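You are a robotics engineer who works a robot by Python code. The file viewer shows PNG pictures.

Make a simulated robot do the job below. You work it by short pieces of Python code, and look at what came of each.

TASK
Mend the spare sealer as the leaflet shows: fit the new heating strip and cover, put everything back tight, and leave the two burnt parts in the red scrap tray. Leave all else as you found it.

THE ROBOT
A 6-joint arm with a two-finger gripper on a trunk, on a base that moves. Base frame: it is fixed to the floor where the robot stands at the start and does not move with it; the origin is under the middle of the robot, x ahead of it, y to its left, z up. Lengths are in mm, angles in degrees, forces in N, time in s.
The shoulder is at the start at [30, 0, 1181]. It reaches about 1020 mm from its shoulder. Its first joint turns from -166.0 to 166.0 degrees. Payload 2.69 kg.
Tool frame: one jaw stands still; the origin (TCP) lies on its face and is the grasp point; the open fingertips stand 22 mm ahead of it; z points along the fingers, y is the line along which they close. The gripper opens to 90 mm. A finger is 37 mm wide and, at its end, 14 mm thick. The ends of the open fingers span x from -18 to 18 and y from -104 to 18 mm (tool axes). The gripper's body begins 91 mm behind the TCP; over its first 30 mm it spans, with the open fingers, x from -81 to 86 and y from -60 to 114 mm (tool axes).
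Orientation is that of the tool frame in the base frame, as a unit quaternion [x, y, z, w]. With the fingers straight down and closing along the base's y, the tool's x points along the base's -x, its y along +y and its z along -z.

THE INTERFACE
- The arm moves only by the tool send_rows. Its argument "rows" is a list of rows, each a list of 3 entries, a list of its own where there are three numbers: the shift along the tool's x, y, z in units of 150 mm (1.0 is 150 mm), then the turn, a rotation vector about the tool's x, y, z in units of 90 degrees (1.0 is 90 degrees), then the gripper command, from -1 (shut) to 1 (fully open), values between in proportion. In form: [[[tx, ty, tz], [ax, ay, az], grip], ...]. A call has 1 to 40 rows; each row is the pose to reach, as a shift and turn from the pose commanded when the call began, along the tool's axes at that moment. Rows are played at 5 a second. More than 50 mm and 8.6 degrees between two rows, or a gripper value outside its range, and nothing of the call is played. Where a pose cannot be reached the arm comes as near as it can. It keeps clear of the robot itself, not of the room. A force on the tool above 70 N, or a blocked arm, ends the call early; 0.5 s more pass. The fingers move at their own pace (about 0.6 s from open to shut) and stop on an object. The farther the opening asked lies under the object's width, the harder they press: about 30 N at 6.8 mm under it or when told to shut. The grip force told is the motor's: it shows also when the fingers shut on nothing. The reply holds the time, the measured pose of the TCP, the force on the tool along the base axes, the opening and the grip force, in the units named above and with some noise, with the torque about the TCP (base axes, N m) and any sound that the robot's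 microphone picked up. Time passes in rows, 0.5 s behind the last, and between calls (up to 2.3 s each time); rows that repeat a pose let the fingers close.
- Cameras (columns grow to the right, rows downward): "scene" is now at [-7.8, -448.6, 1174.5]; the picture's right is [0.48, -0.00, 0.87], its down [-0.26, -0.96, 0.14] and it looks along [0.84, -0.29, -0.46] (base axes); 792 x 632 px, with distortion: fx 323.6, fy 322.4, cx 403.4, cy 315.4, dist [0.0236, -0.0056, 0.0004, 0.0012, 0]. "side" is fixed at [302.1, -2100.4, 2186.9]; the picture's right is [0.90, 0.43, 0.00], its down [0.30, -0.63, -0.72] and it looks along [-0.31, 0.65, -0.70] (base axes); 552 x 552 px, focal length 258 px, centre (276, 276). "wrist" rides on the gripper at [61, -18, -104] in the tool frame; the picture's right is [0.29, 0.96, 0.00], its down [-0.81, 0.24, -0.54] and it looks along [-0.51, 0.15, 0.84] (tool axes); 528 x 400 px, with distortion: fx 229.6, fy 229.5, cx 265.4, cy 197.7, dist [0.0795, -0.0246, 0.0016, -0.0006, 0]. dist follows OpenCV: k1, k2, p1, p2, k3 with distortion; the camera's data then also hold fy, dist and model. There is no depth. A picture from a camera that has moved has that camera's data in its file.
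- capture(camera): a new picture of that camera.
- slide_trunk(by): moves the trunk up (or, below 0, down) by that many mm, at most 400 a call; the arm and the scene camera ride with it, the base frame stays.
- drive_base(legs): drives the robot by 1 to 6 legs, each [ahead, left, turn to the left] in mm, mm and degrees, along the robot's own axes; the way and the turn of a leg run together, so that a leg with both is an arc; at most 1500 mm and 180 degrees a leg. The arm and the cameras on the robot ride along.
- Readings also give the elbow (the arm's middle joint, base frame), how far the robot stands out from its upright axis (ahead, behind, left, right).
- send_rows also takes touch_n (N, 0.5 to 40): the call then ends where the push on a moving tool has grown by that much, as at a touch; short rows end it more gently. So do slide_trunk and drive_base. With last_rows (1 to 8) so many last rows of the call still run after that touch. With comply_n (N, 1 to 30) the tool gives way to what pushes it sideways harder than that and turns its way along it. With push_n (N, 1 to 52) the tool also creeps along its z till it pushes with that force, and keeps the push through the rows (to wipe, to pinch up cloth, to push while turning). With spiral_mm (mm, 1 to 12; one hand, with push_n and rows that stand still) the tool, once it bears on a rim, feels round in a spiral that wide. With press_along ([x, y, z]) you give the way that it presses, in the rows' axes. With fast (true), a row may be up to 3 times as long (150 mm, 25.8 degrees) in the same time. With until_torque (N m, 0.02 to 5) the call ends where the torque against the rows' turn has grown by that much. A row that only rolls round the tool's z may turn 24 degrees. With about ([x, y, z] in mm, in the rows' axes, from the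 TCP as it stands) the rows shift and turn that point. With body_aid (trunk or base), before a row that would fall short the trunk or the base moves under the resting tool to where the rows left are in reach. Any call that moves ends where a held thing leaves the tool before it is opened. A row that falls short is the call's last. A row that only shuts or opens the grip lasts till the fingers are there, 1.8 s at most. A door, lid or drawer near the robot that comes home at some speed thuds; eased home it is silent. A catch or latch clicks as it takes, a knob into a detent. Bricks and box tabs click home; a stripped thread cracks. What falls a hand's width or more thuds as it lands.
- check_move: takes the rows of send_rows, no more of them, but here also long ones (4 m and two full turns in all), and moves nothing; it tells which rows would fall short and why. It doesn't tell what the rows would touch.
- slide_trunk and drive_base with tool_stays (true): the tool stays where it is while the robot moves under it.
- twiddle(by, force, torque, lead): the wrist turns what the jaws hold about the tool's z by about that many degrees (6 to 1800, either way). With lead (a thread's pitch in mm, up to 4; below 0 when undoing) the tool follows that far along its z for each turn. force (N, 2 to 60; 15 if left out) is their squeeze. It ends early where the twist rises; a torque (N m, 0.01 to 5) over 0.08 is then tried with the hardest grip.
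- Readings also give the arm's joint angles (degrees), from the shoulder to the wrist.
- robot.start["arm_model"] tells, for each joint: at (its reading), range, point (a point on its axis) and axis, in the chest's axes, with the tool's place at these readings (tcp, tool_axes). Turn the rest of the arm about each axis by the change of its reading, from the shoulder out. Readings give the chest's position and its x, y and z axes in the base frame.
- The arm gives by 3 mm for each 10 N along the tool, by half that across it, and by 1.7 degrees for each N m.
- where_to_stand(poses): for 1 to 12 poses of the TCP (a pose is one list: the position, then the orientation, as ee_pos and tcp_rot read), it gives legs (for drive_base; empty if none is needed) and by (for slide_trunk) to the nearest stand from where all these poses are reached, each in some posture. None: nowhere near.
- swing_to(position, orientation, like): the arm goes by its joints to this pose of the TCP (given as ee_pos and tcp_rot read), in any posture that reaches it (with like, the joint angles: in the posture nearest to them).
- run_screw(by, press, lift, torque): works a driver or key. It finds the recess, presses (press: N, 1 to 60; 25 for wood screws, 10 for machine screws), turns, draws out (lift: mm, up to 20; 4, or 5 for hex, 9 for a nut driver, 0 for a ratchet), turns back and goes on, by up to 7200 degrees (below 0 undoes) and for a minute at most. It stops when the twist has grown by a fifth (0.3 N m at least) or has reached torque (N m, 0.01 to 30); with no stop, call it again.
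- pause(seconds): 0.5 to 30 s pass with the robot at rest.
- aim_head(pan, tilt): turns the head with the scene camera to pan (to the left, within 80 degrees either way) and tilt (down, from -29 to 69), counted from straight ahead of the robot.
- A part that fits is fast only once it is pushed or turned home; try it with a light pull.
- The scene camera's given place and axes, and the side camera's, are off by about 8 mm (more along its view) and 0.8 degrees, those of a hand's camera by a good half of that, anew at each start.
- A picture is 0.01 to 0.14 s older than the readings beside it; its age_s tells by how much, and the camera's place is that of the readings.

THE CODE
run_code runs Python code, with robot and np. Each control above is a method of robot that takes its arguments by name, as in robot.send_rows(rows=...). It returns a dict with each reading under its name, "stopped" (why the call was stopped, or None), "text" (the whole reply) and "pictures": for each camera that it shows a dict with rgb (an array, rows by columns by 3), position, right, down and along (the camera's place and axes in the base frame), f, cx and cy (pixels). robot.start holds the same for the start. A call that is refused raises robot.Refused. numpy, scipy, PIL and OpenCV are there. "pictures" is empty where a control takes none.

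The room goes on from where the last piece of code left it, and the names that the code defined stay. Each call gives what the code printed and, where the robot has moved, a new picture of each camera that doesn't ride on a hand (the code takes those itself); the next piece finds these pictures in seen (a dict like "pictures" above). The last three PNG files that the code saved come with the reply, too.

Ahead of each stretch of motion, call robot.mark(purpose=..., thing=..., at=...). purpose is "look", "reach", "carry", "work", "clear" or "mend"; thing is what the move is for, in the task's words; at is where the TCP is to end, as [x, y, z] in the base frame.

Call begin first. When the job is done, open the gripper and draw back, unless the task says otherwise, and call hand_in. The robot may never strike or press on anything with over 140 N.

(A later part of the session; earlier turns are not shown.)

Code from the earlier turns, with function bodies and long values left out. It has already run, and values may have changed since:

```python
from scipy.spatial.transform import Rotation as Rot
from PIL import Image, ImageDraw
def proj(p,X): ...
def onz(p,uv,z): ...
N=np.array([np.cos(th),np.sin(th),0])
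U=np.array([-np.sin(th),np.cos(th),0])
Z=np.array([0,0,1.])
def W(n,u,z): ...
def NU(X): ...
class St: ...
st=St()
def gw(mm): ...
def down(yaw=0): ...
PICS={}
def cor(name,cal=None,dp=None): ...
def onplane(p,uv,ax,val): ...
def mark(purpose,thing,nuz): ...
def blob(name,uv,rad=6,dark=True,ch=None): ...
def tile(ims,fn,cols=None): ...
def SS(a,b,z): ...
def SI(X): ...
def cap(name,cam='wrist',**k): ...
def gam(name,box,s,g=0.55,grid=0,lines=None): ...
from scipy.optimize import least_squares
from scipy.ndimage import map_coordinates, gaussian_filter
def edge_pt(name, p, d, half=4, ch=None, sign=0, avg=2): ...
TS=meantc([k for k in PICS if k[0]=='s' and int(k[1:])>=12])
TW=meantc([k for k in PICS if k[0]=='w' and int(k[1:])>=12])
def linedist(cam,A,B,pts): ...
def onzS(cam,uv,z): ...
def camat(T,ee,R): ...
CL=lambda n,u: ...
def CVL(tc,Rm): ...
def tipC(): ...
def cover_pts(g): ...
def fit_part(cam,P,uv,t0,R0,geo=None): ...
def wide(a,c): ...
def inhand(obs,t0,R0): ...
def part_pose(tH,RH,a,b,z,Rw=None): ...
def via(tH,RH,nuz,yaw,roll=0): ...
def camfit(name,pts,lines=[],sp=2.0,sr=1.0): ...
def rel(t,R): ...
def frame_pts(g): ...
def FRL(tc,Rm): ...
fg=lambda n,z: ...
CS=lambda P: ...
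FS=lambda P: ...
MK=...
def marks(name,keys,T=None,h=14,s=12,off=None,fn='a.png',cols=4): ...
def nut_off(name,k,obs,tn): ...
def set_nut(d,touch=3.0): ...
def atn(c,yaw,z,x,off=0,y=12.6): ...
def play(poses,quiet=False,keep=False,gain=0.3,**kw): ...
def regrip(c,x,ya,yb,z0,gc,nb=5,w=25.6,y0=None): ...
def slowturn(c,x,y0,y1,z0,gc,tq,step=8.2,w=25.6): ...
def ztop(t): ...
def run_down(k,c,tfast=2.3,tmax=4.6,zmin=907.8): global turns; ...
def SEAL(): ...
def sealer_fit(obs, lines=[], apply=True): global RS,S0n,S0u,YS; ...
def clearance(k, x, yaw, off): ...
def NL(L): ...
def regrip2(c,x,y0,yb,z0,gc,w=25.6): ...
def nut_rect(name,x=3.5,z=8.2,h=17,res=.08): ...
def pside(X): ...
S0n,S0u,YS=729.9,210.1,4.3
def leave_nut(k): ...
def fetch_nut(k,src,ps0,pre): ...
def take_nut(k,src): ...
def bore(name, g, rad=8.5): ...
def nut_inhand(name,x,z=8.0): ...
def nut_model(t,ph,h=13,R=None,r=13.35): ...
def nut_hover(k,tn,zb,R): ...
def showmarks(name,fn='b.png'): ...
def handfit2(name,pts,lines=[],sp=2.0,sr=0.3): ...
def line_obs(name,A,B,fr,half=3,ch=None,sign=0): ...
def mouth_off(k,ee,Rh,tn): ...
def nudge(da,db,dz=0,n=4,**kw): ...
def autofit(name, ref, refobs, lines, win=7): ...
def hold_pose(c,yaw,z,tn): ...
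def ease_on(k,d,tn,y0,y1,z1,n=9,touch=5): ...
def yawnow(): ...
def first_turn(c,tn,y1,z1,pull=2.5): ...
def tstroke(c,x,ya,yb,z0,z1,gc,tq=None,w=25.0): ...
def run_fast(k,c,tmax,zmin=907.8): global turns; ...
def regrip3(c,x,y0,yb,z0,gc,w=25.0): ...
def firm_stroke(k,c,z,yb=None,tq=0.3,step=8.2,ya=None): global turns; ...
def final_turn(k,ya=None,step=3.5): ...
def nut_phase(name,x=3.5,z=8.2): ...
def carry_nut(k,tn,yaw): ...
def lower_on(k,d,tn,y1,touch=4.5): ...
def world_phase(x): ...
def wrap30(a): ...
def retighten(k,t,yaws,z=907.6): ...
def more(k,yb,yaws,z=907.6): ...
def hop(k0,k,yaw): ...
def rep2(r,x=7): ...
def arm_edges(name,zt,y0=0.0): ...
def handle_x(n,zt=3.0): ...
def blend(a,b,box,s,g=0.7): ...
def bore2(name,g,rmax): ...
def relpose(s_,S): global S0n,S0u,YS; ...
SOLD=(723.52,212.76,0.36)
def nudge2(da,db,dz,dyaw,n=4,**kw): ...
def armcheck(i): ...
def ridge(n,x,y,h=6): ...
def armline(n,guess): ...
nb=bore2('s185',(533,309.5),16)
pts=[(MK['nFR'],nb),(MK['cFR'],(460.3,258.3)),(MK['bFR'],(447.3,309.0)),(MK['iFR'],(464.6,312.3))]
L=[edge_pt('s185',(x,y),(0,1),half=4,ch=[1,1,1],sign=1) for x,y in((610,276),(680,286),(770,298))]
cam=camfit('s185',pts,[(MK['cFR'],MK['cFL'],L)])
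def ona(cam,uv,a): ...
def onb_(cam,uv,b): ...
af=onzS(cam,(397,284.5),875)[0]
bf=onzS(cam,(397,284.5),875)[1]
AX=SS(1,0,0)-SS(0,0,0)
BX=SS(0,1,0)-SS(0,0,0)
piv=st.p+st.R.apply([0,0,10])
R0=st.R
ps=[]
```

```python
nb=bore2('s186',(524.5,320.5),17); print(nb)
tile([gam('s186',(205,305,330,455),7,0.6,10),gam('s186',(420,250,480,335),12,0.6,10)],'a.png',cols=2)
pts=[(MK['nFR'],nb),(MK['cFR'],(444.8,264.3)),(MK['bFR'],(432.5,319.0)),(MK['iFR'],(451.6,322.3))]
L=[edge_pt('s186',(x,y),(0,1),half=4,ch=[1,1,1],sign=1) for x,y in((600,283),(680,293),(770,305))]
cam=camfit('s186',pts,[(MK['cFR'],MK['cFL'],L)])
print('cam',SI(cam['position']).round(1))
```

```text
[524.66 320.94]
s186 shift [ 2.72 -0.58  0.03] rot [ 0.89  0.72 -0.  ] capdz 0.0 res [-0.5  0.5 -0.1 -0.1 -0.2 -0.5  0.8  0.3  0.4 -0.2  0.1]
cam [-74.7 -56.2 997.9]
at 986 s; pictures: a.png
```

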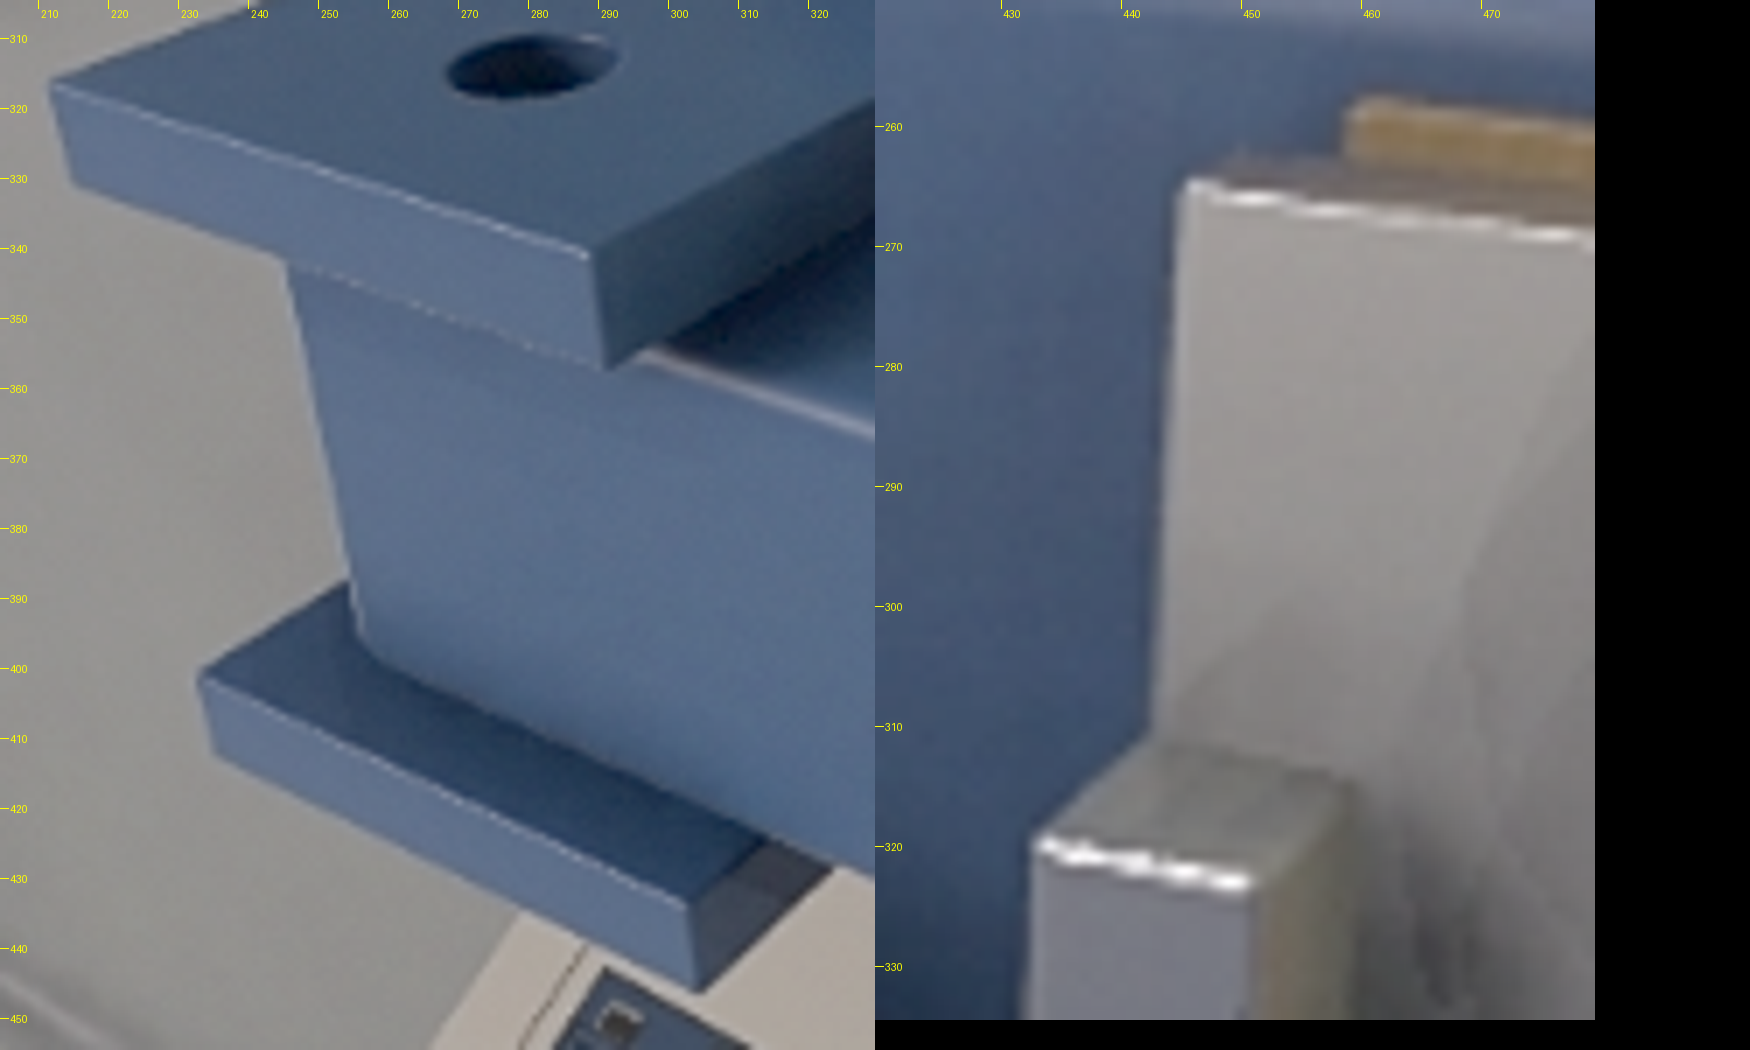

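```python
def mkcam(p0,v):
    q=dict(p0); q['position']=np.array(p0['position'])+v[:3]; dR=Rot.from_rotvec(np.radians(v[3:6]))
    for k in('right','down','along'): q[k]=dR.apply(p0[k])
    return q
ck186={'tFL':(288.8,341.0),'tFR':(211.2,316.3),'tiL':(291.2,357.6),'tiR':(214.8,330.8),'rFL':(302.8,433.7),'rFR':(232.5,400.7),'rRL':(304.2,446.2),'rRR':(235.0,412.2),'fFL':(377.6,292.6),'fFR':(311,279.7),'hole':(280.5,314.0)}
ck185={'tFL':(316.3,323.5),'tFR':(247.8,301.3),'tiL':(317.8,339),'tiR':(250.5,315.2),'fFL':(397,284.5),'fFR':(336,272),'hole':(308.3,301.0)}
fr={'s186':(pts,L),'s185':([(MK['nFR'],(532.47,310.28)),(MK['cFR'],(460.3,258.3)),(MK['bFR'],(447.3,309.0)),(MK['iFR'],(464.6,312.3))],[edge_pt('s185',(x,y),(0,1),half=4,ch=[1,1,1],sign=1) for x,y in((610,276),(680,286),(770,298))])}
def CK(g):
    ai,ao,bL,bR,zt,zh,bh=g
    return {'tFL':(-ao,bL,zt),'tFR':(-ao,bR,zt),'tiL':(-ai,bL,zt),'tiR':(-ai,bR,zt),'rFL':(ai,bL,zt),'rFR':(ai,bR,zt),'rRL':(ao,bL,zt),'rRR':(ao,bR,zt),'fFL':(-ao,bL,875),'fFR':(-ao,bR,875),'hole':(-ao,bh,zh)}
def fn(v):
    e=[]; G=CK(v[12:])
    for i,(n,ck) in enumerate((('s185',ck185),('s186',ck186))):
        c=mkcam(cor(n),v[6*i:6*i+6])
        for k,uv in ck.items(): e+=list(proj(c,[SS(*G[k])])[0]-uv)
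        for X,uv in fr[n][0]: e+=list((proj(c,[SS(*X)])[0]-uv)*.7)
        e+=[x*.7 for x in linedist(c,SS(*MK['cFR']),SS(*MK['cFL']),fr[n][1])]
        e+=list(v[6*i:6*i+3]/6)+list(v[6*i+3:6*i+6]/3)
    return np.array(e)
f=least_squares(fn,np.r_[np.zeros(12),18,24.5,-133.5,-174,931,915,-153.7],jac=lambda v:np.stack([(fn(v+e*.02)-fn(v-e*.02))/.04 for e in np.eye(19)],1))
print(f.x.round(2),np.abs(f.fun).max().round(2),f.fun.std().round(2)); CKG=f.x[12:]
c5=mkcam(cor('s185'),f.x[:6]); c6=mkcam(cor('s186'),f.x[6:12])
def armfit(n,cam,fb,rt,end):
    FB=[edge_pt(n,q,(0,1),half=4,ch=[-1,0,1],sign=1) for q in fb]; RT_=[edge_pt(n,q,(0,1),half=4,ch=[-1,0,1],sign=-1) for q in rt]; EN=[edge_pt(n,q,(1,0),half=4,ch=[-1,0,1],sign=1) for q in end]
    def P(v,y,x,z): # y across from the centre line, x along from the hinge end, z up from the axis
        R=Rot.from_euler('zx',[v[3],-v[4]],degrees=True); return SS(*(v[:3]+R.apply([y,x,z])))
    def g(v): return np.r_[linedist(cam,P(v,-15.6,0,-9.7),P(v,-15.6,200,-9.7),FB),linedist(cam,P(v,15.5,0,9.7),P(v,15.5,200,9.7),RT_),linedist(cam,P(v,-20,0,9.7),P(v,20,0,9.7),EN)]
    ff=least_squares(g,[0,-165,916,0,0],jac=lambda v:np.stack([(g(v+e*.02)-g(v-e*.02))/.04 for e in np.eye(5)],1)); print(n,'end centre, yaw, pitch',ff.x.round(2),ff.fun.round(1)); return ff.x,P
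v6,P=armfit('s186',c6,[(345,337),(375,345),(480,374),(560,395),(660,421),(740,442)],[(340,435),(400,463),(480,500),(560,537)],[(247,352),(250,366),(253,382)])
v5,P=armfit('s185',c5,[(365,342),(480,374),(560,395),(660,421),(740,442)],[(280,409),(340,436),(400,464),(480,501),(560,538)],[(247,352),(250,366),(253,382)])
h5=ona(c5,(283,334),v5[0]-15.65); print('hole in s185',h5.round(2),'from end',(h5-v5[:3]).round(2))
```

```text
[   2.06    1.23   -1.75   -0.4     0.04    0.04    2.07    1.     -1.48   -0.29    0.09    0.05   17.17   23.74 -134.29 -176.2   929.88  915.13 -154.48] 1.12 0.38
s186 end centre, yaw, pitch [   4.39 -171.58  911.64    1.68   -1.22] [-1.  -0.5  1.3  1.4  0.3 -1.5 -0.  -0.  -0.   0.1 -0.4  0.   0.4]
s185 end centre, yaw, pitch [   6.63 -173.21  927.2     2.88    1.65] [-1.5  1.3  2.2 -1.4 -0.5 -0.1  0.  -0.   0.1  0.  -0.7  0.1  0.6]
hole in s185 [  -9.02 -163.08  924.39] from end [-15.65  10.13  -2.81]
at 986 s; pictures: none, as the robot has not moved
```

```python
showmarks('w186')
def wristpose(n):
    cam=camat(TW,np.array(PICS[n]['ee']),Rot.from_quat(PICS[n]['q'])); g=proj(cam,[SS(*MK['nFR'])])[0]; g=blob(n,g,12); b=bore2(n,g,11.5)
    ee=np.array(PICS[n]['ee']); R=Rot.from_rotvec(Z*np.radians(.23))*Rot.from_quat(PICS[n]['q']); cam=camat(TW,ee,R)
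    d=SS(*MK['nFR'])-onz(cam,b,899.1); ee=ee+d
    print(n,b.round(1),'tcp',SI(ee).round(2),'hinge',SI(ee+R.apply([163,-15.4,0])).round(2),'far',SI(ee+R.apply([-100,-15.4,0])).round(2)); return ee,R
for n in('w12','w184','w185','w186'):
    if n=='w12':
        old=(S0n,S0u,YS); S0n,S0u,YS=SOLD[0],SOLD[1],SOLD[2]+0.28; wristpose(n); S0n,S0u,YS=old
    else: wristpose(n)
for n,cam in(('s185',c5),('s186',c6)):
    RT_=[edge_pt(n,q,(0,1),half=4,ch=[-1,0,1],sign=-1) for q in [(345,437),(400,463),(480,500),(560,537)]]
    EN=[edge_pt(n,q,(1,0),half=4,ch=[-1,0,1],sign=1) for q in [(247,352),(250,366),(253,382)]]
    print(n,np.round(RT_,1).tolist(),np.round(EN,1).tolist())
    for ac in(0,0.7):
        print(' rear top edge',[ona(cam,q,ac+15.3).round(1).tolist() for q in RT_])
        print(' front bottom',[ona(cam,edge_pt(n,q,(0,1),half=4,ch=[-1,0,1],sign=1),ac-15.6).round(1).tolist() for q in [(350,339),(480,374),(560,395),(660,421),(740,442)]])
        print(' hole px',ona(cam,(283,334),ac-15.65).round(1))
```

```text
w12 [351.3  43.5] tcp [-14.47   8.25 928.9 ] hinge [   0.28 -154.81  928.7 ] far [  1.33 108.19 928.84]
w184 [350.8  41.2] tcp [-14.59   9.11 933.3 ] hinge [   0.64 -153.9   932.14] far [  0.91 109.1  934.1 ]
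w185 [350.8  41.2] tcp [-14.62   9.12 933.3 ] hinge [   0.61 -153.89  932.14] far [  0.88 109.1  934.1 ]
w186 [357.6  40.2] tcp [-14.84   7.59 927.6 ] hinge [   0.4  -155.    915.81] far [  0.66 107.31 934.85]
s185 [[345.0, 437.2], [400.0, 461.9], [480.0, 498.4], [560.0, 535.0]] [[246.9, 352.0], [249.6, 366.0], [253.1, 382.0]]
 rear top edge [[15.3, -115.8, 938.4], [15.3, -92.3, 936.7], [15.3, -64.6, 934.8], [15.3, -42.6, 933.3]]
 front bottom [[-15.6, -125.8, 921.2], [-15.6, -73.9, 917.8], [-15.6, -50.6, 915.7], [-15.6, -27.2, 911.4], [-15.6, -11.8, 910.3]]
 hole px [ -15.6 -151.6  932.4]
 rear top edge [[16.0, -116.3, 937.8], [16.0, -92.6, 936.2], [16.0, -64.7, 934.3], [16.0, -42.5, 932.7]]
 front bottom [[-14.9, -126.7, 920.2], [-14.9, -74.2, 916.8], [-14.9, -50.6, 914.7], [-14.9, -27.0, 910.4], [-14.9, -11.4, 909.2]]
 hole px [ -15.  -152.8  931.6]
s186 [[345.0, 437.1], [400.0, 461.9], [480.0, 498.4], [560.0, 535.2]] [[247.0, 352.0], [249.9, 366.0], [253.3, 382.0]]
 rear top edge [[15.3, -117.7, 924.8], [15.3, -94.1, 924.8], [15.3, -66.2, 924.8], [15.3, -44.1, 924.7]]
 front bottom [[-15.6, -126.7, 906.9], [-15.6, -74.4, 907.1], [-15.6, -51.0, 906.5], [-15.6, -27.5, 905.4], [-15.6, -11.9, 904.2]]
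 hole px [ -15.6 -153.1  916.5]
 rear top edge [[16.0, -118.2, 924.3], [16.0, -94.4, 924.2], [16.0, -66.3, 924.2], [16.0, -44.1, 924.2]]
 front bottom [[-14.9, -127.5, 905.9], [-14.9, -74.7, 906.0], [-14.9, -50.9, 905.5], [-14.9, -27.2, 904.3], [-14.9, -11.4, 903.2]]
 hole px [ -15.  -154.2  915.6]
at 986 s; pictures: b.png
```

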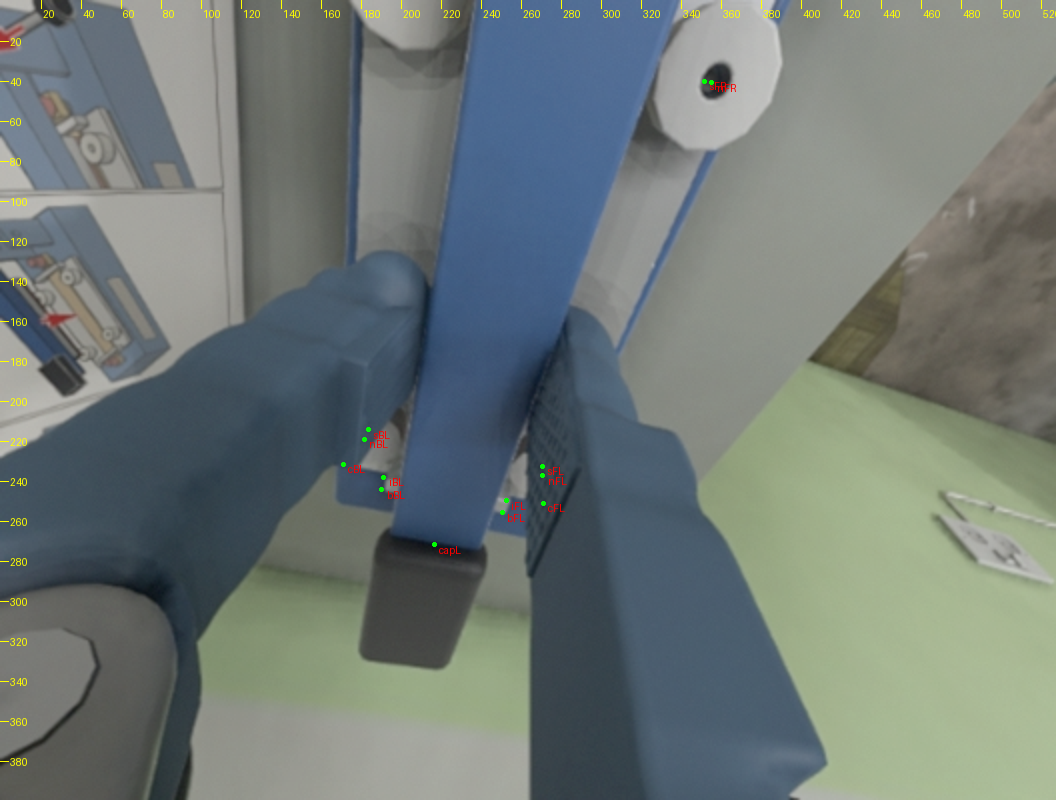

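```python
tile([gam('s186',(175,140,265,260),6,0.7,10),gam('s155',(630,460,790,630),4,0.7,10),gam('s131',(0,0,792,632),1,0.7,40)],'a.png',cols=3)
tile([gam(n,(0,0,528,400),1,0.7,40) for n in('w3','w5','w6','w7','w8','w9')],'b.png',cols=3)
```

```text
at 986 s; pictures: b.png
```

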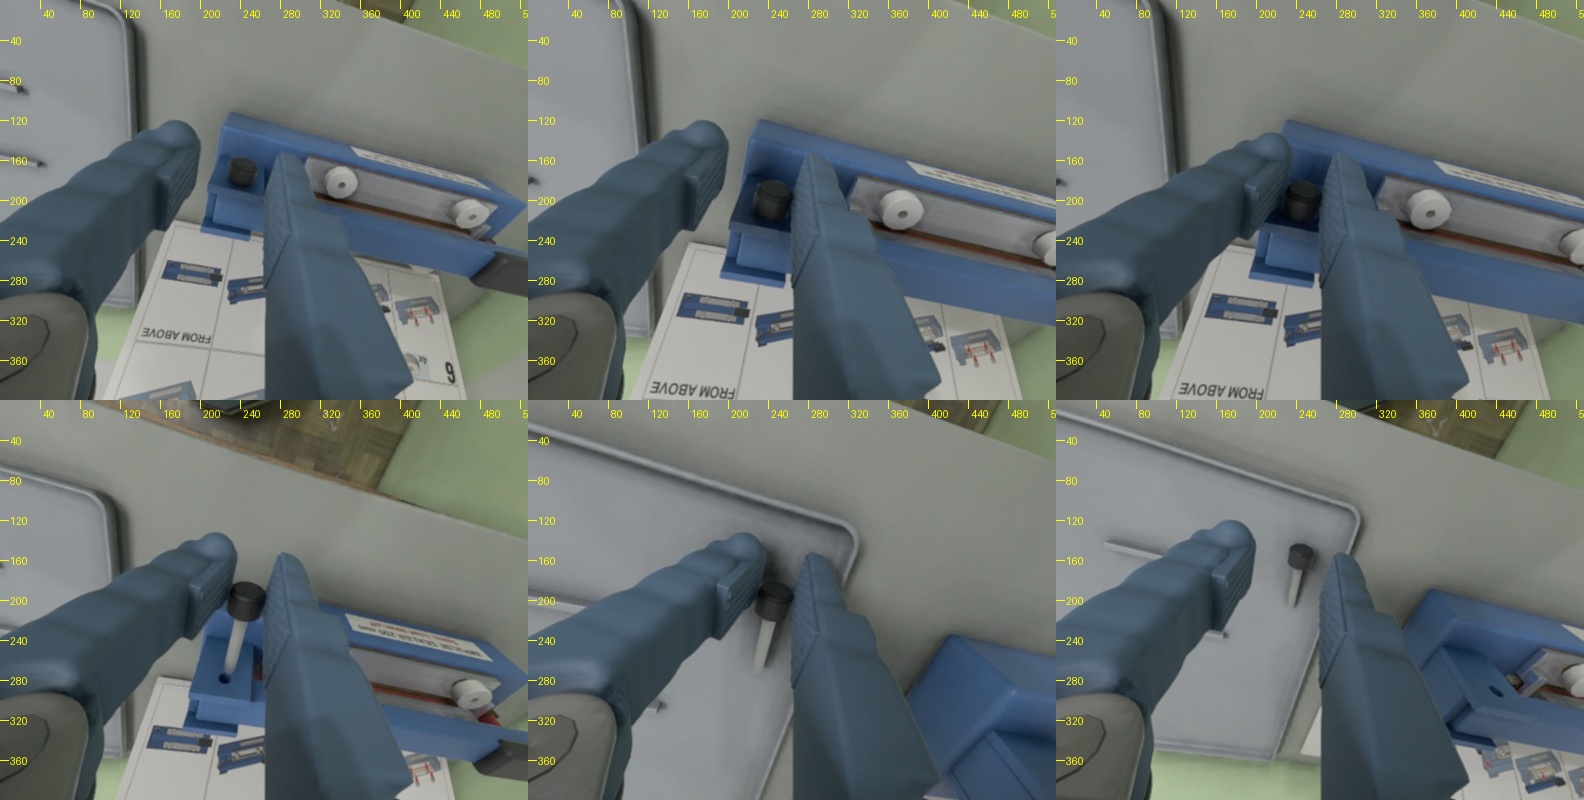

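```python
gam('s155',(630,460,790,630),6,0.7,10).save('c.png')
tile([gam('w9',(215,130,275,220),9,0.7,10),gam('w7',(205,170,275,300),7,0.7,10).crop((0,0,490,810)).resize((540,810))],'d.png',cols=2)
gam('w7',(205,170,275,300),9,0.6,10).save('e.png')
```

```text
at 986 s; pictures: c.png, d.png, e.png
```

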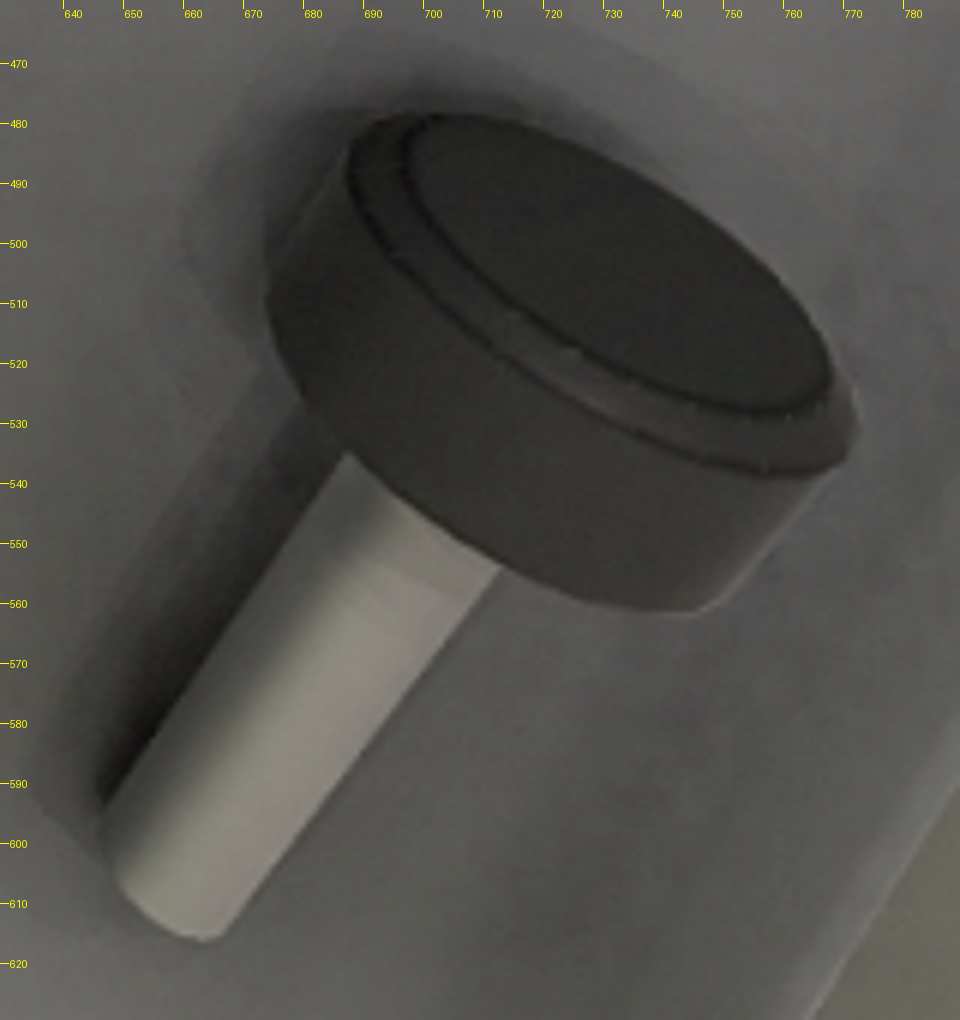

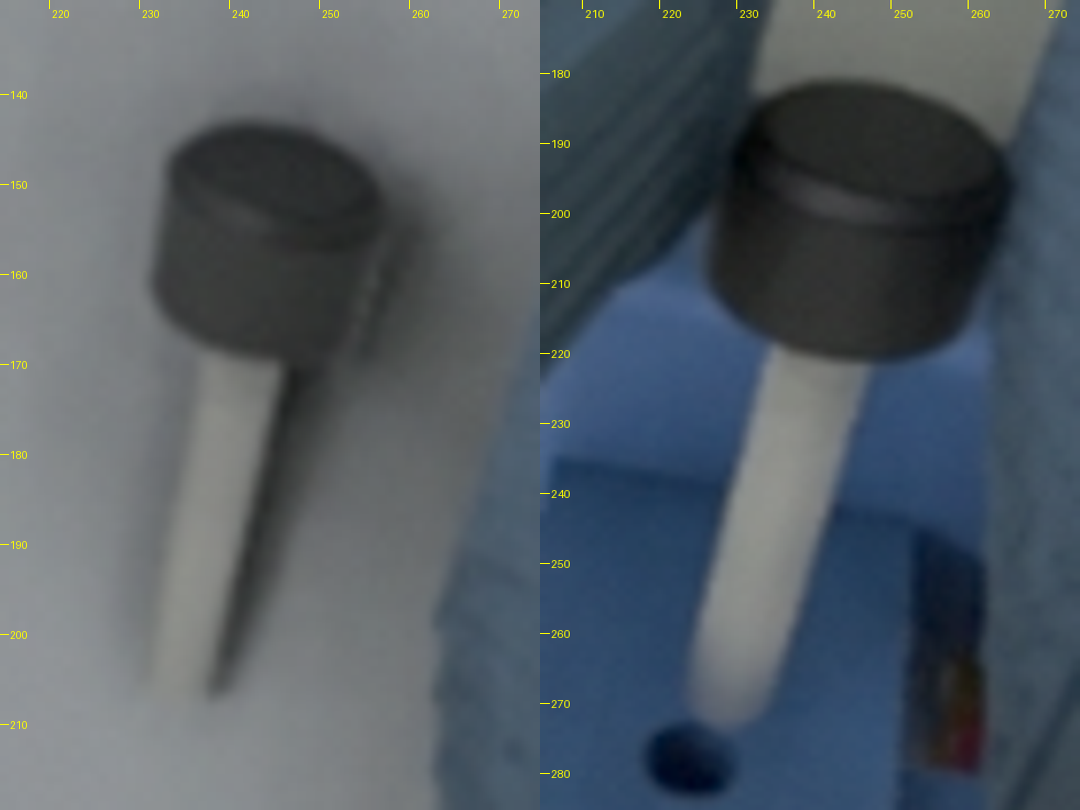

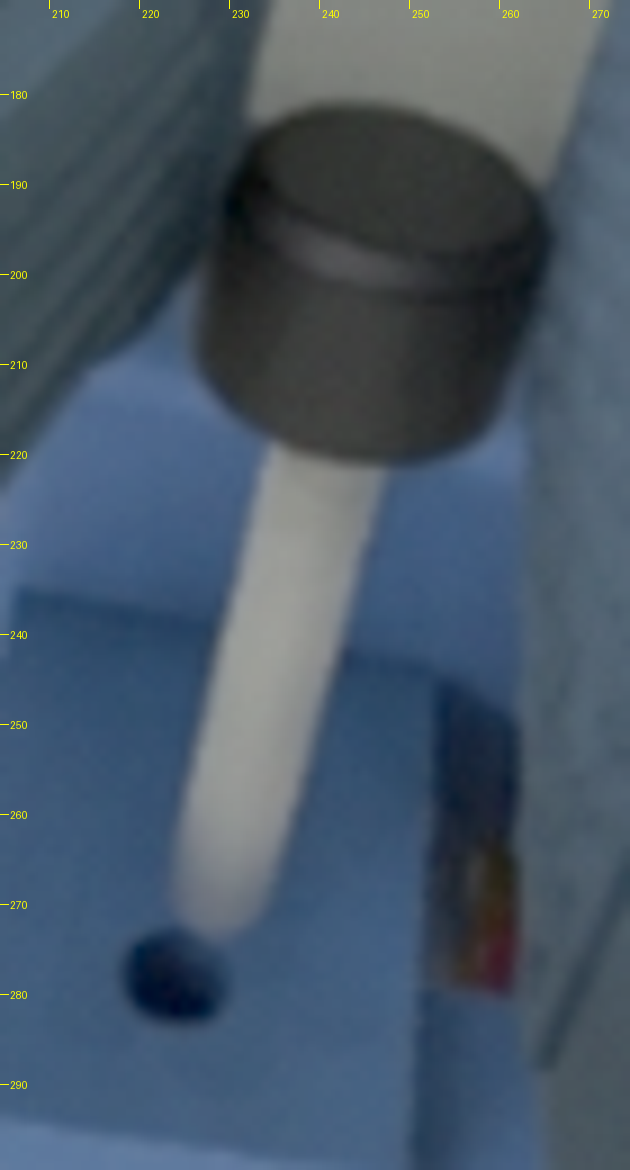

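```python
from scipy.spatial import ConvexHull
def pin_rings(c,ax,g=(11,14,52,4)):
    # c: centre of the knob's inner face, ax: toward the tip
    Rk,Lk,Ls,rs=g; ax=ax/np.linalg.norm(ax); e1=np.cross(ax,[0.01,0.02,1]); e1/=np.linalg.norm(e1); e2=np.cross(ax,e1); a=np.linspace(0,2*np.pi,97)[:,None]
    ring=lambda s,r_:c+ax*s+r_*(np.cos(a)*e1+np.sin(a)*e2)
    return [ring(0,Rk),ring(-Lk+1.5,Rk),ring(-Lk,Rk-1.5)],[ring(0,rs),ring(Ls-1,rs),ring(Ls,rs-1)]
def hulld(cam,rings,pts):
    q=proj(cam,np.vstack(rings)); h=ConvexHull(q); pts=np.array(pts,float); return (pts@h.equations[:,:2].T+h.equations[:,2]).max(1)
def axis_of(yaw,pitch): return np.cos(np.radians(pitch))*(N*np.cos(np.radians(yaw))+U*np.sin(np.radians(yaw)))+Z*np.sin(np.radians(pitch))
K155=[(700,478.3),(720,480.8),(740,490.3),(758,504),(772.5,529),(760,547.5),(745,561.7),(728,560),(700,545),(680,526),(673.7,509),(681,494.5),(688,483)]
S155=[(680,545.5),(665,567.5),(650,589.5),(705,565),(690,585),(672,609),(662,616.3),(653,611.5),(647.3,601)]
K9=[(243,143),(252,145.7),(257,152),(254.8,162),(247,169.7),(237,167.3),(231.3,161),(232.6,151),(236,145)]
S9=[(236.2,172),(234,187),(231.7,202),(245.3,172),(242,187),(238.5,202),(234.5,208.3)]
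cams={'s155':camat(TS,PICS['s155']['ee'],Rot.from_quat(PICS['s155']['q'])),'w9':cor('w9')}
def fn(v):
    k,s=pin_rings(W(*v[:3]),axis_of(v[3],v[4]),v[5:9]); e=[]
    c1=mkcam(cams['s155'],v[9:15])
    for cam,K,S_ in((c1,K155,S155),(cams['w9'],K9,S9)): e+=list(hulld(cam,k,K))+list(hulld(cam,s,S_))
    e+=[(np.vstack(k)[:,2].min()-823)*2,(np.vstack(s)[:,2].min()-823)*2]+list(v[9:12]/1.5)+list(v[12:15]/.5)
    return np.array(e)
f=least_squares(fn,[676,-93,834,0,-8,11,14,52,4,0,0,0,0,0,0],jac=lambda v:np.stack([(fn(v+e*.02)-fn(v-e*.02))/.04 for e in np.eye(15)],1))
print(f.x.round(2),f.fun.round(1)); PV=f.x[:5]; PG=f.x[5:9]
k,s=pin_rings(W(*PV[:3]),axis_of(*PV[3:5]),PG)
im=gam('s186',(175,140,265,260),7,0.7,10); d=ImageDraw.Draw(im)
for L_ in k+s: d.line([((x-175+.5)*7,(y-140+.5)*7) for x,y in proj(c6,L_)],fill=(0,255,0))
im.save('a.png')
K7=[(244,181),(256,184),(265.8,196),(262,208),(257,218),(247,221),(235,218),(226.3,208),(228.5,196),(234,184)]
S7=[(233.5,223),(229,243),(224.2,263),(246.7,223),(241.6,243),(236.3,263),(229,274)]
def pin_inhand(obs,v0=(-18,-10.5,12,0,0),zprior=None):
    def mk(v): return pin_rings(np.array(v[:3]),Rot.from_euler('zy',[v[3],v[4]],degrees=True).apply([-1,0,0]),PG)
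    def fn(v):
        k,s=mk(v); e=[]
        for cam,K,S_,w_ in obs: e+=list(hulld(cam,k,K)*w_ if len(K) else [])+list(hulld(cam,s,S_)*w_ if len(S_) else [])
        if zprior: e+=[(v[2]-zprior[0])/zprior[1]]
        return np.array(e)
    f=least_squares(fn,v0,jac=lambda v:np.stack([(fn(v+e*.02)-fn(v-e*.02))/.04 for e in np.eye(5)],1)); print('pin in hand',f.x.round(2),f.fun.round(1)); return f.x,mk(f.x)
pin_inhand([(TW,K7,S7,1)],zprior=(12,1))
```

```text
[678.93 -97.27 833.93   2.46  -7.71  10.89  14.58  54.27   3.97   0.69   0.16  -0.15  -0.01  -0.25   0.03] [-0.7  0.3  0.3  0.5 -0.1  0.2  0.3  0.1 -0.2  0.2 -0.1  0.2  0.2  0.   0.3  0.5 -0.1 -0.1  0.   0.2  0.5 -0.8  0.  -0.1 -0.7 -0.7 -0.1 -0.4 -0.6 -0.3 -0.6
  0.4 -0.3 -0.8 -0.1 -0.1 -0.3  0.   0.3 -0.3  0.5  0.1 -0.1 -0.  -0.5  0.1]
pin in hand [-20.99  -9.45  12.51  -1.76  -1.81] [ 0.2  0.1 -0.4 -0.6 -0.7  0.2  0.1 -0.6 -0.7 -0.7  0.2  0.1  0.2 -0.1  0.2  0.2 -0.   0.5]
at 986 s; pictures: a.png
```

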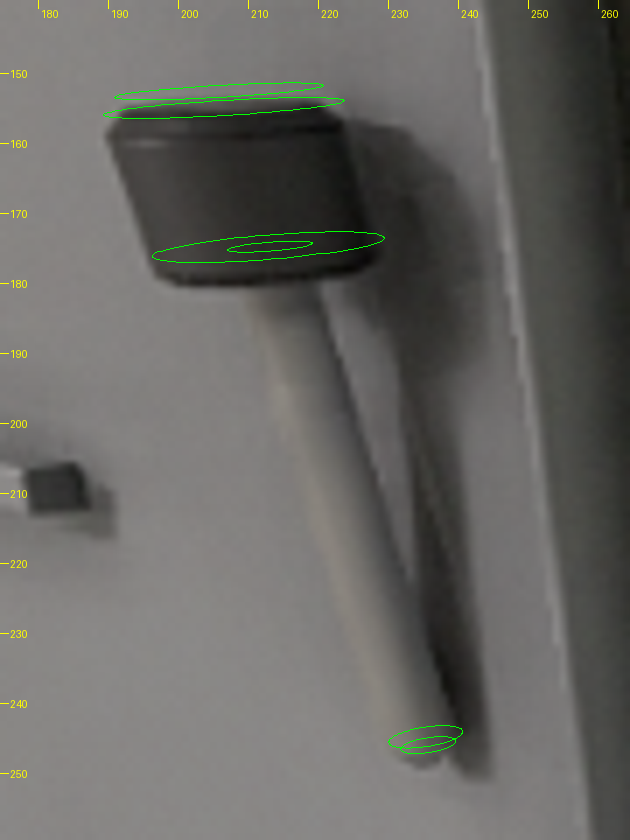

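```python
PG=np.array([10.9,15.2,54,4.0])
def Rpin(yaw,pitch): return down(yaw)*Rot.from_rotvec([0,np.radians(pitch),0])
Rp=Rpin(2.5,7.7); print(NU(Rp.apply([-1,0,0])),NU(axis_of(2.5,-7.7)))
cP=W(679.6,-97.3,833.9)
def pingrip(off=0,up=0): return cP-Rp.apply([-18.5,-10.9-off,12.6])+Z*up
print(NU(pingrip()))
p=st.p.copy(); R=st.R; back=R.apply([0,3,0]); back[2]=0
mark('clear','the sealer arm',NU(p+back+Z*42))
r=play([(p+Z*0.6,R,gw(39)),(p+Z*0.8+back*0.3,R,gw(39)),(p+back+Z*3,R,gw(39)),(p+back+Z*14,R,gw(39)),(p+back+Z*34,R,gw(39))])
cap('w187'); cap('s187','scene')
gam('s187',(200,200,660,460),3,0.6,20).save('a.png')
```

```text
[ 0.99  0.04 -0.13] [ 0.99  0.04 -0.13]
[662.5  -87.14 848.87]
t 987.7 nuz [710.24 215.81 961.6 ] cmd [709.99 215.12 960.95] yaw 94.0 lean n -0.18 u 3.66 F [-0.75  0.12  0.7 ] T [-0.01  0.01  0.  ] w 39.2 ff 0.2
at 988 s; pictures: scene, side, a.png
```

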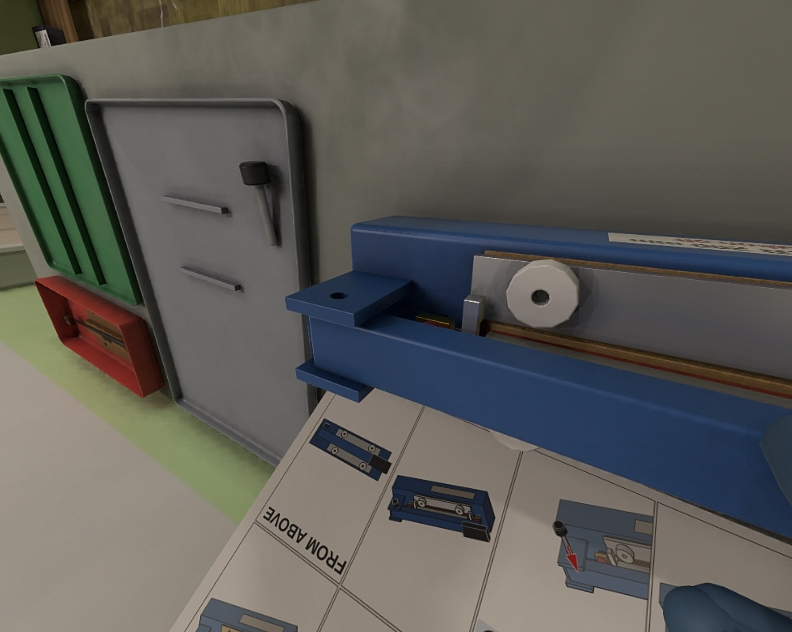

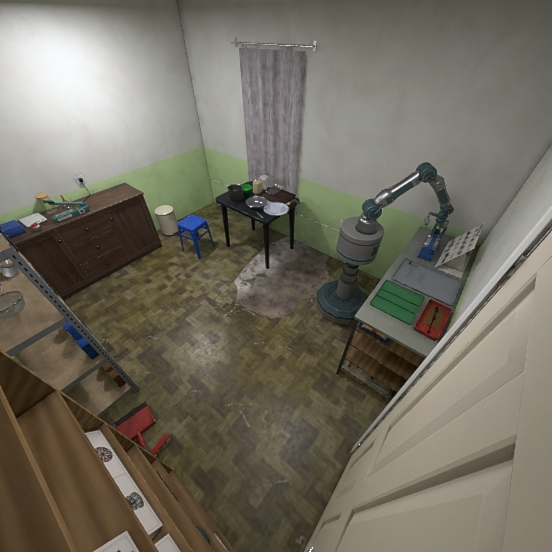

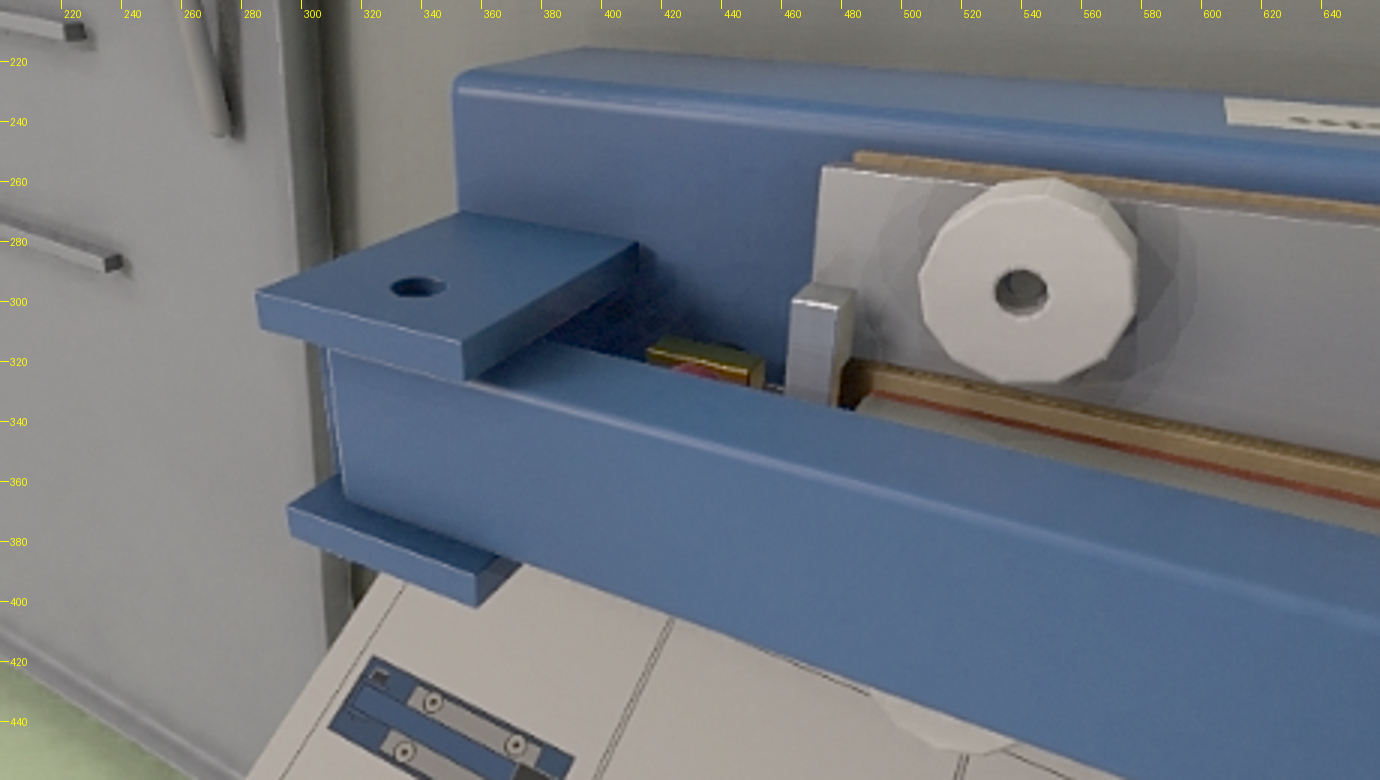

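```python
def armb(n,S):
    global S0n,S0u,YS
    old=(S0n,S0u,YS); S0n,S0u,YS=S
    ee=np.array(PICS[n]['ee']); R=Rot.from_quat(PICS[n]['q']); cam=camat(TW,ee,R)
    g=blob(n,proj(cam,[SS(*MK['nFR'])])[0],9); b=bore2(n,g,8.5); d=SS(*MK['nFR'])-onz(cam,b,899.1); cam=camat(TW,ee+d,R)
    hs=[onzS(cam,edge_pt(n,proj(cam,[SS(a,95,926)])[0],(0,1),half=6,ch=[0,0,1],sign=-1),926)[1] for a in(-8,0,8)]
    bl=[onzS(cam,edge_pt(n,proj(cam,[SS(a,150,873)])[0],(0,1),half=9,ch=[1,0,-1],sign=1),873)[1] for a in(-35,-30,35)]
    ed=[[onzS(cam,edge_pt(n,proj(cam,[SS(s*15.6,b_,926)])[0],(-s,0),half=5,ch=[1,0,-1],sign=1),926)[0] for b_ in(-35,-10,20,80)] for s in(-1,1)]
    print(n,'d',NU(d).round(1),'handle',np.round(hs,1),'base end',np.round(bl,1),'edges',np.round(ed,1).tolist())
    S0n,S0u,YS=old
armb('w10',SOLD); armb('w187',(S0n,S0u,YS-0.28))
tile([gam('w10',(150,0,380,330),3,0.7,20),gam('w187',(150,0,380,330),3,0.7,20)],'a.png',cols=2)
```

```text
w10 d [-0.8  0.2  0. ] handle [89.6 90.6 90. ] base end [137.8 138.1 138.3] edges [[-15.9, -15.8, -15.7, -15.1], [15.1, 14.9, 15.0, 14.2]]
w187 d [0.7 0.6 0. ] handle [92.2 94.8 92.6] base end [138.6 138.8 138.7] edges [[-15.0, -15.1, -15.0, -14.6], [16.0, 15.9, 15.8, 15.4]]
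at 988 s; pictures: a.png
```

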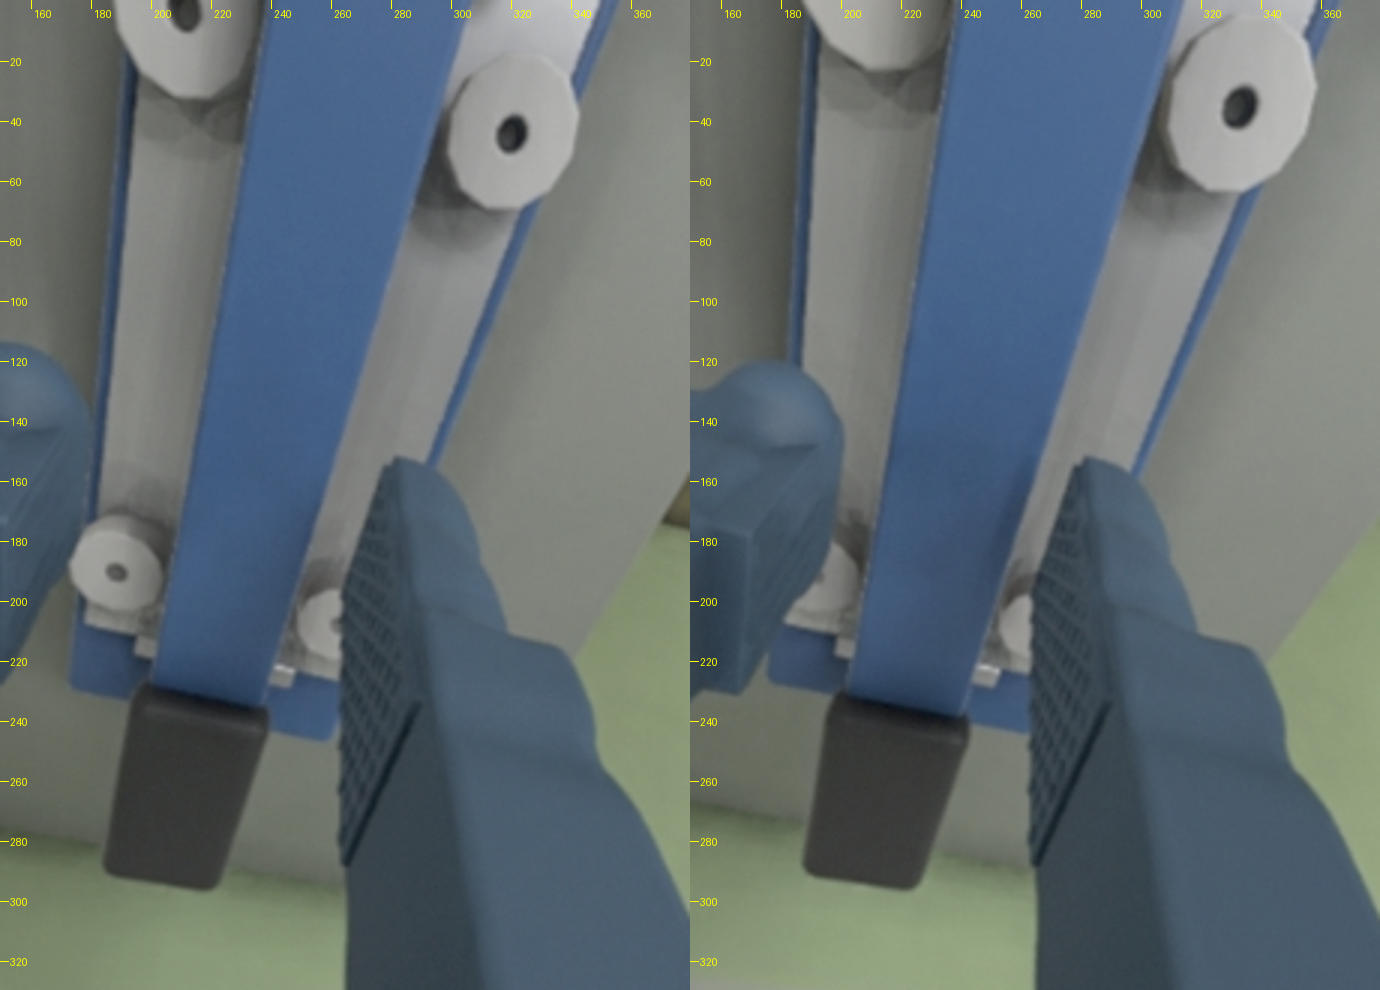

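```python
def wcam(n,S,rad=8.5):
    ee=np.array(PICS[n]['ee']); R=Rot.from_quat(PICS[n]['q']); cam=camat(TW,ee,R)
    g=blob(n,proj(cam,[SS(*MK['nFR'])])[0],9); b=bore2(n,g,rad); d=SS(*MK['nFR'])-onz(cam,b,899.1); return camat(TW,ee+d,R)
def withS(S,fn):
    global S0n,S0u,YS
    old=(S0n,S0u,YS); S0n,S0u,YS=S
    try: return fn()
    finally: S0n,S0u,YS=old
def hb(n,rad):
    cam=wcam(n,None,rad); a=PICS[n]['rgb'].astype(float); out=[]
    for z,b0,b1,ch,sg in((926,80,104,[-1,0,1],-1),(929,160,185,[1,1,1],1)):
        bs=np.arange(b0,b1,.1); prof=0
        for aa in(-8,-4,0,4,8):
            q=proj(cam,[SS(aa,b,z) for b in bs]); prof=prof+np.stack([map_coordinates(a[...,c_],[q[:,1],q[:,0]],order=1) for c_ in range(3)],1)@np.array(ch,float)
        g=sg*np.gradient(gaussian_filter(prof,6)); w=np.clip(g-.6*g.max(),0,None); out.append((w*bs).sum()/w.sum())
    print(n,np.round(out,2))
for n,S,rad in(('w10',SOLD,8.5),('w11',SOLD,11.5),('w12',SOLD,11.5),('w186',(S0n,S0u,YS-.28),11.5),('w187',(S0n,S0u,YS-.28),9.5)): withS(S,lambda:hb(n,rad))
tile([gam('s7',(380,150,700,420),3,0.6,20),gam('s187',(260,240,420,420),5,0.6,20).crop((0,0,800,810)).resize((800,810))],'c.png',cols=1) if False else None
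gam('s7',(0,0,792,632),2,0.6,40).save('c.png')
```

```text
w10 [ 80.98 161.05]
w11 [ 80.87 163.66]
w12 [ 82.02 168.27]
w186 [ 81.41 167.07]
w187 [ 81.31 163.33]
at 988 s; pictures: c.png
```

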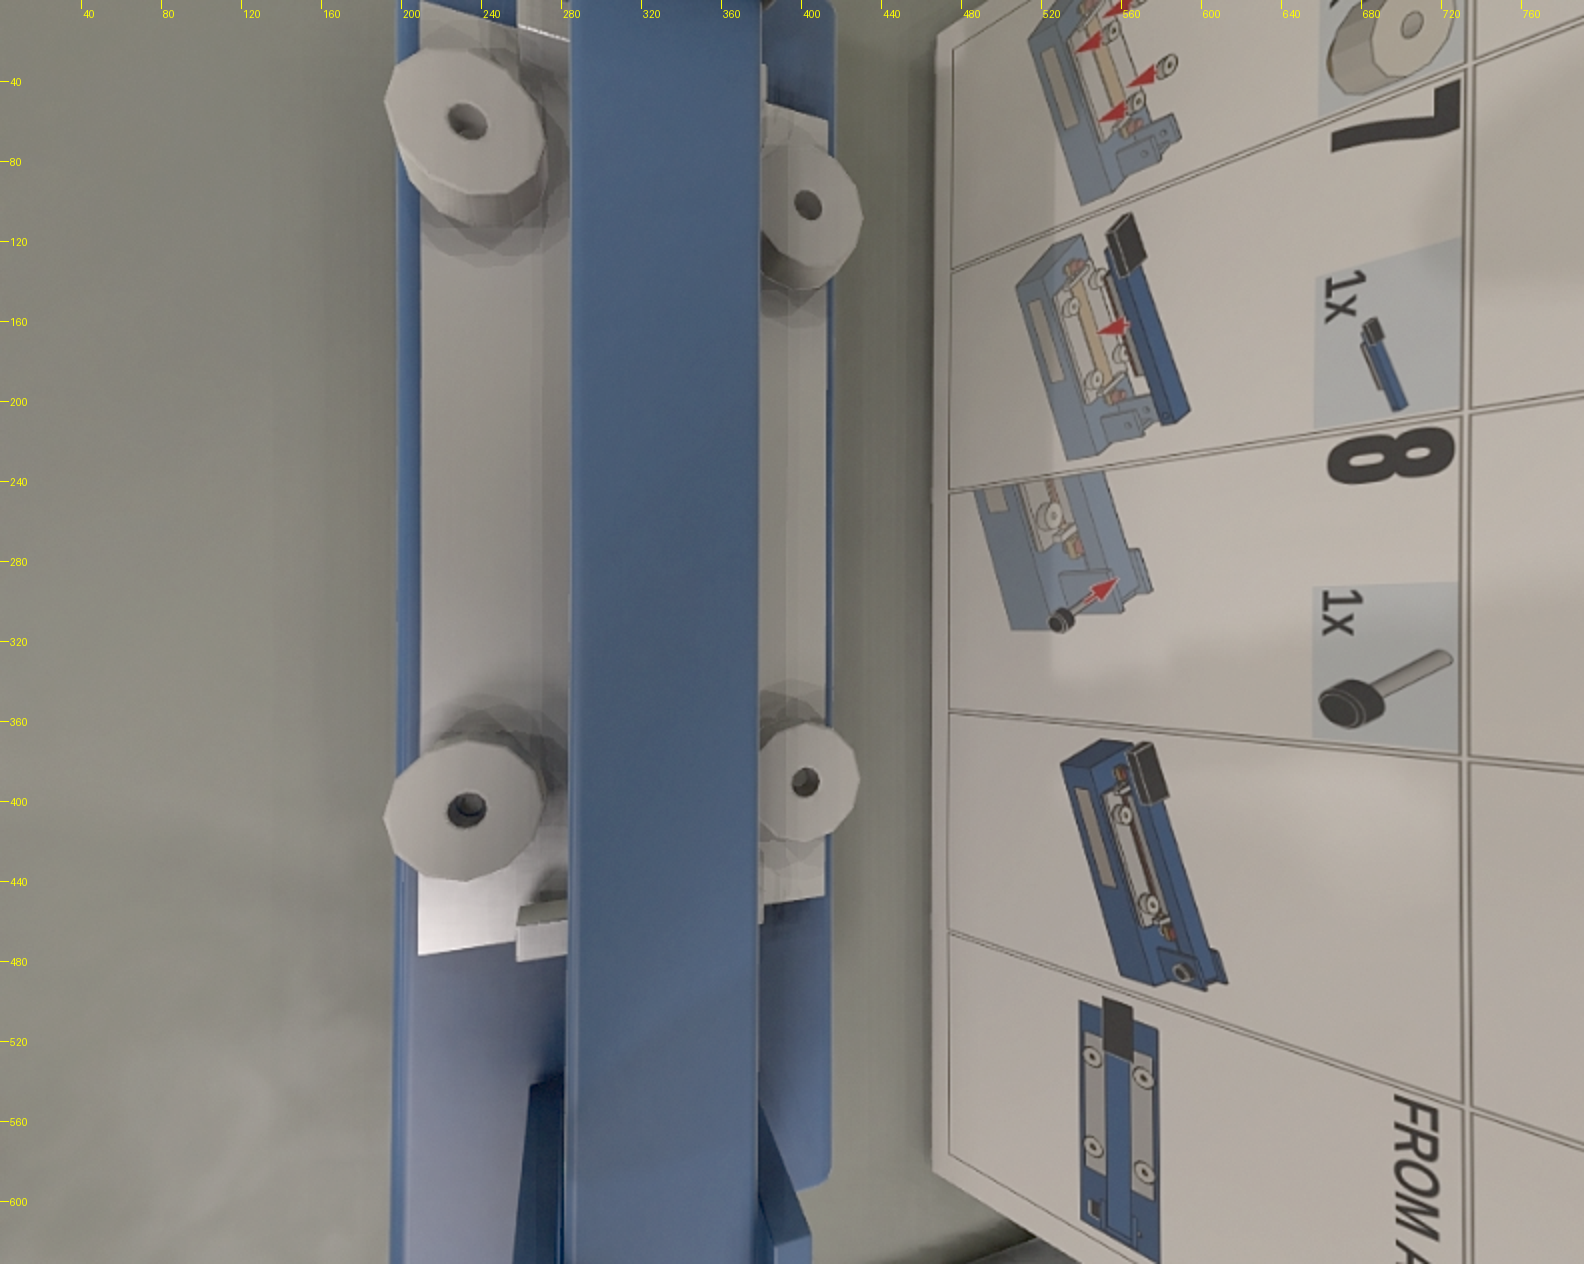

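```python
gam('s187',(275,260,425,410),8,0.6,10).save('a.png')
```

```text
at 988 s; pictures: a.png
```

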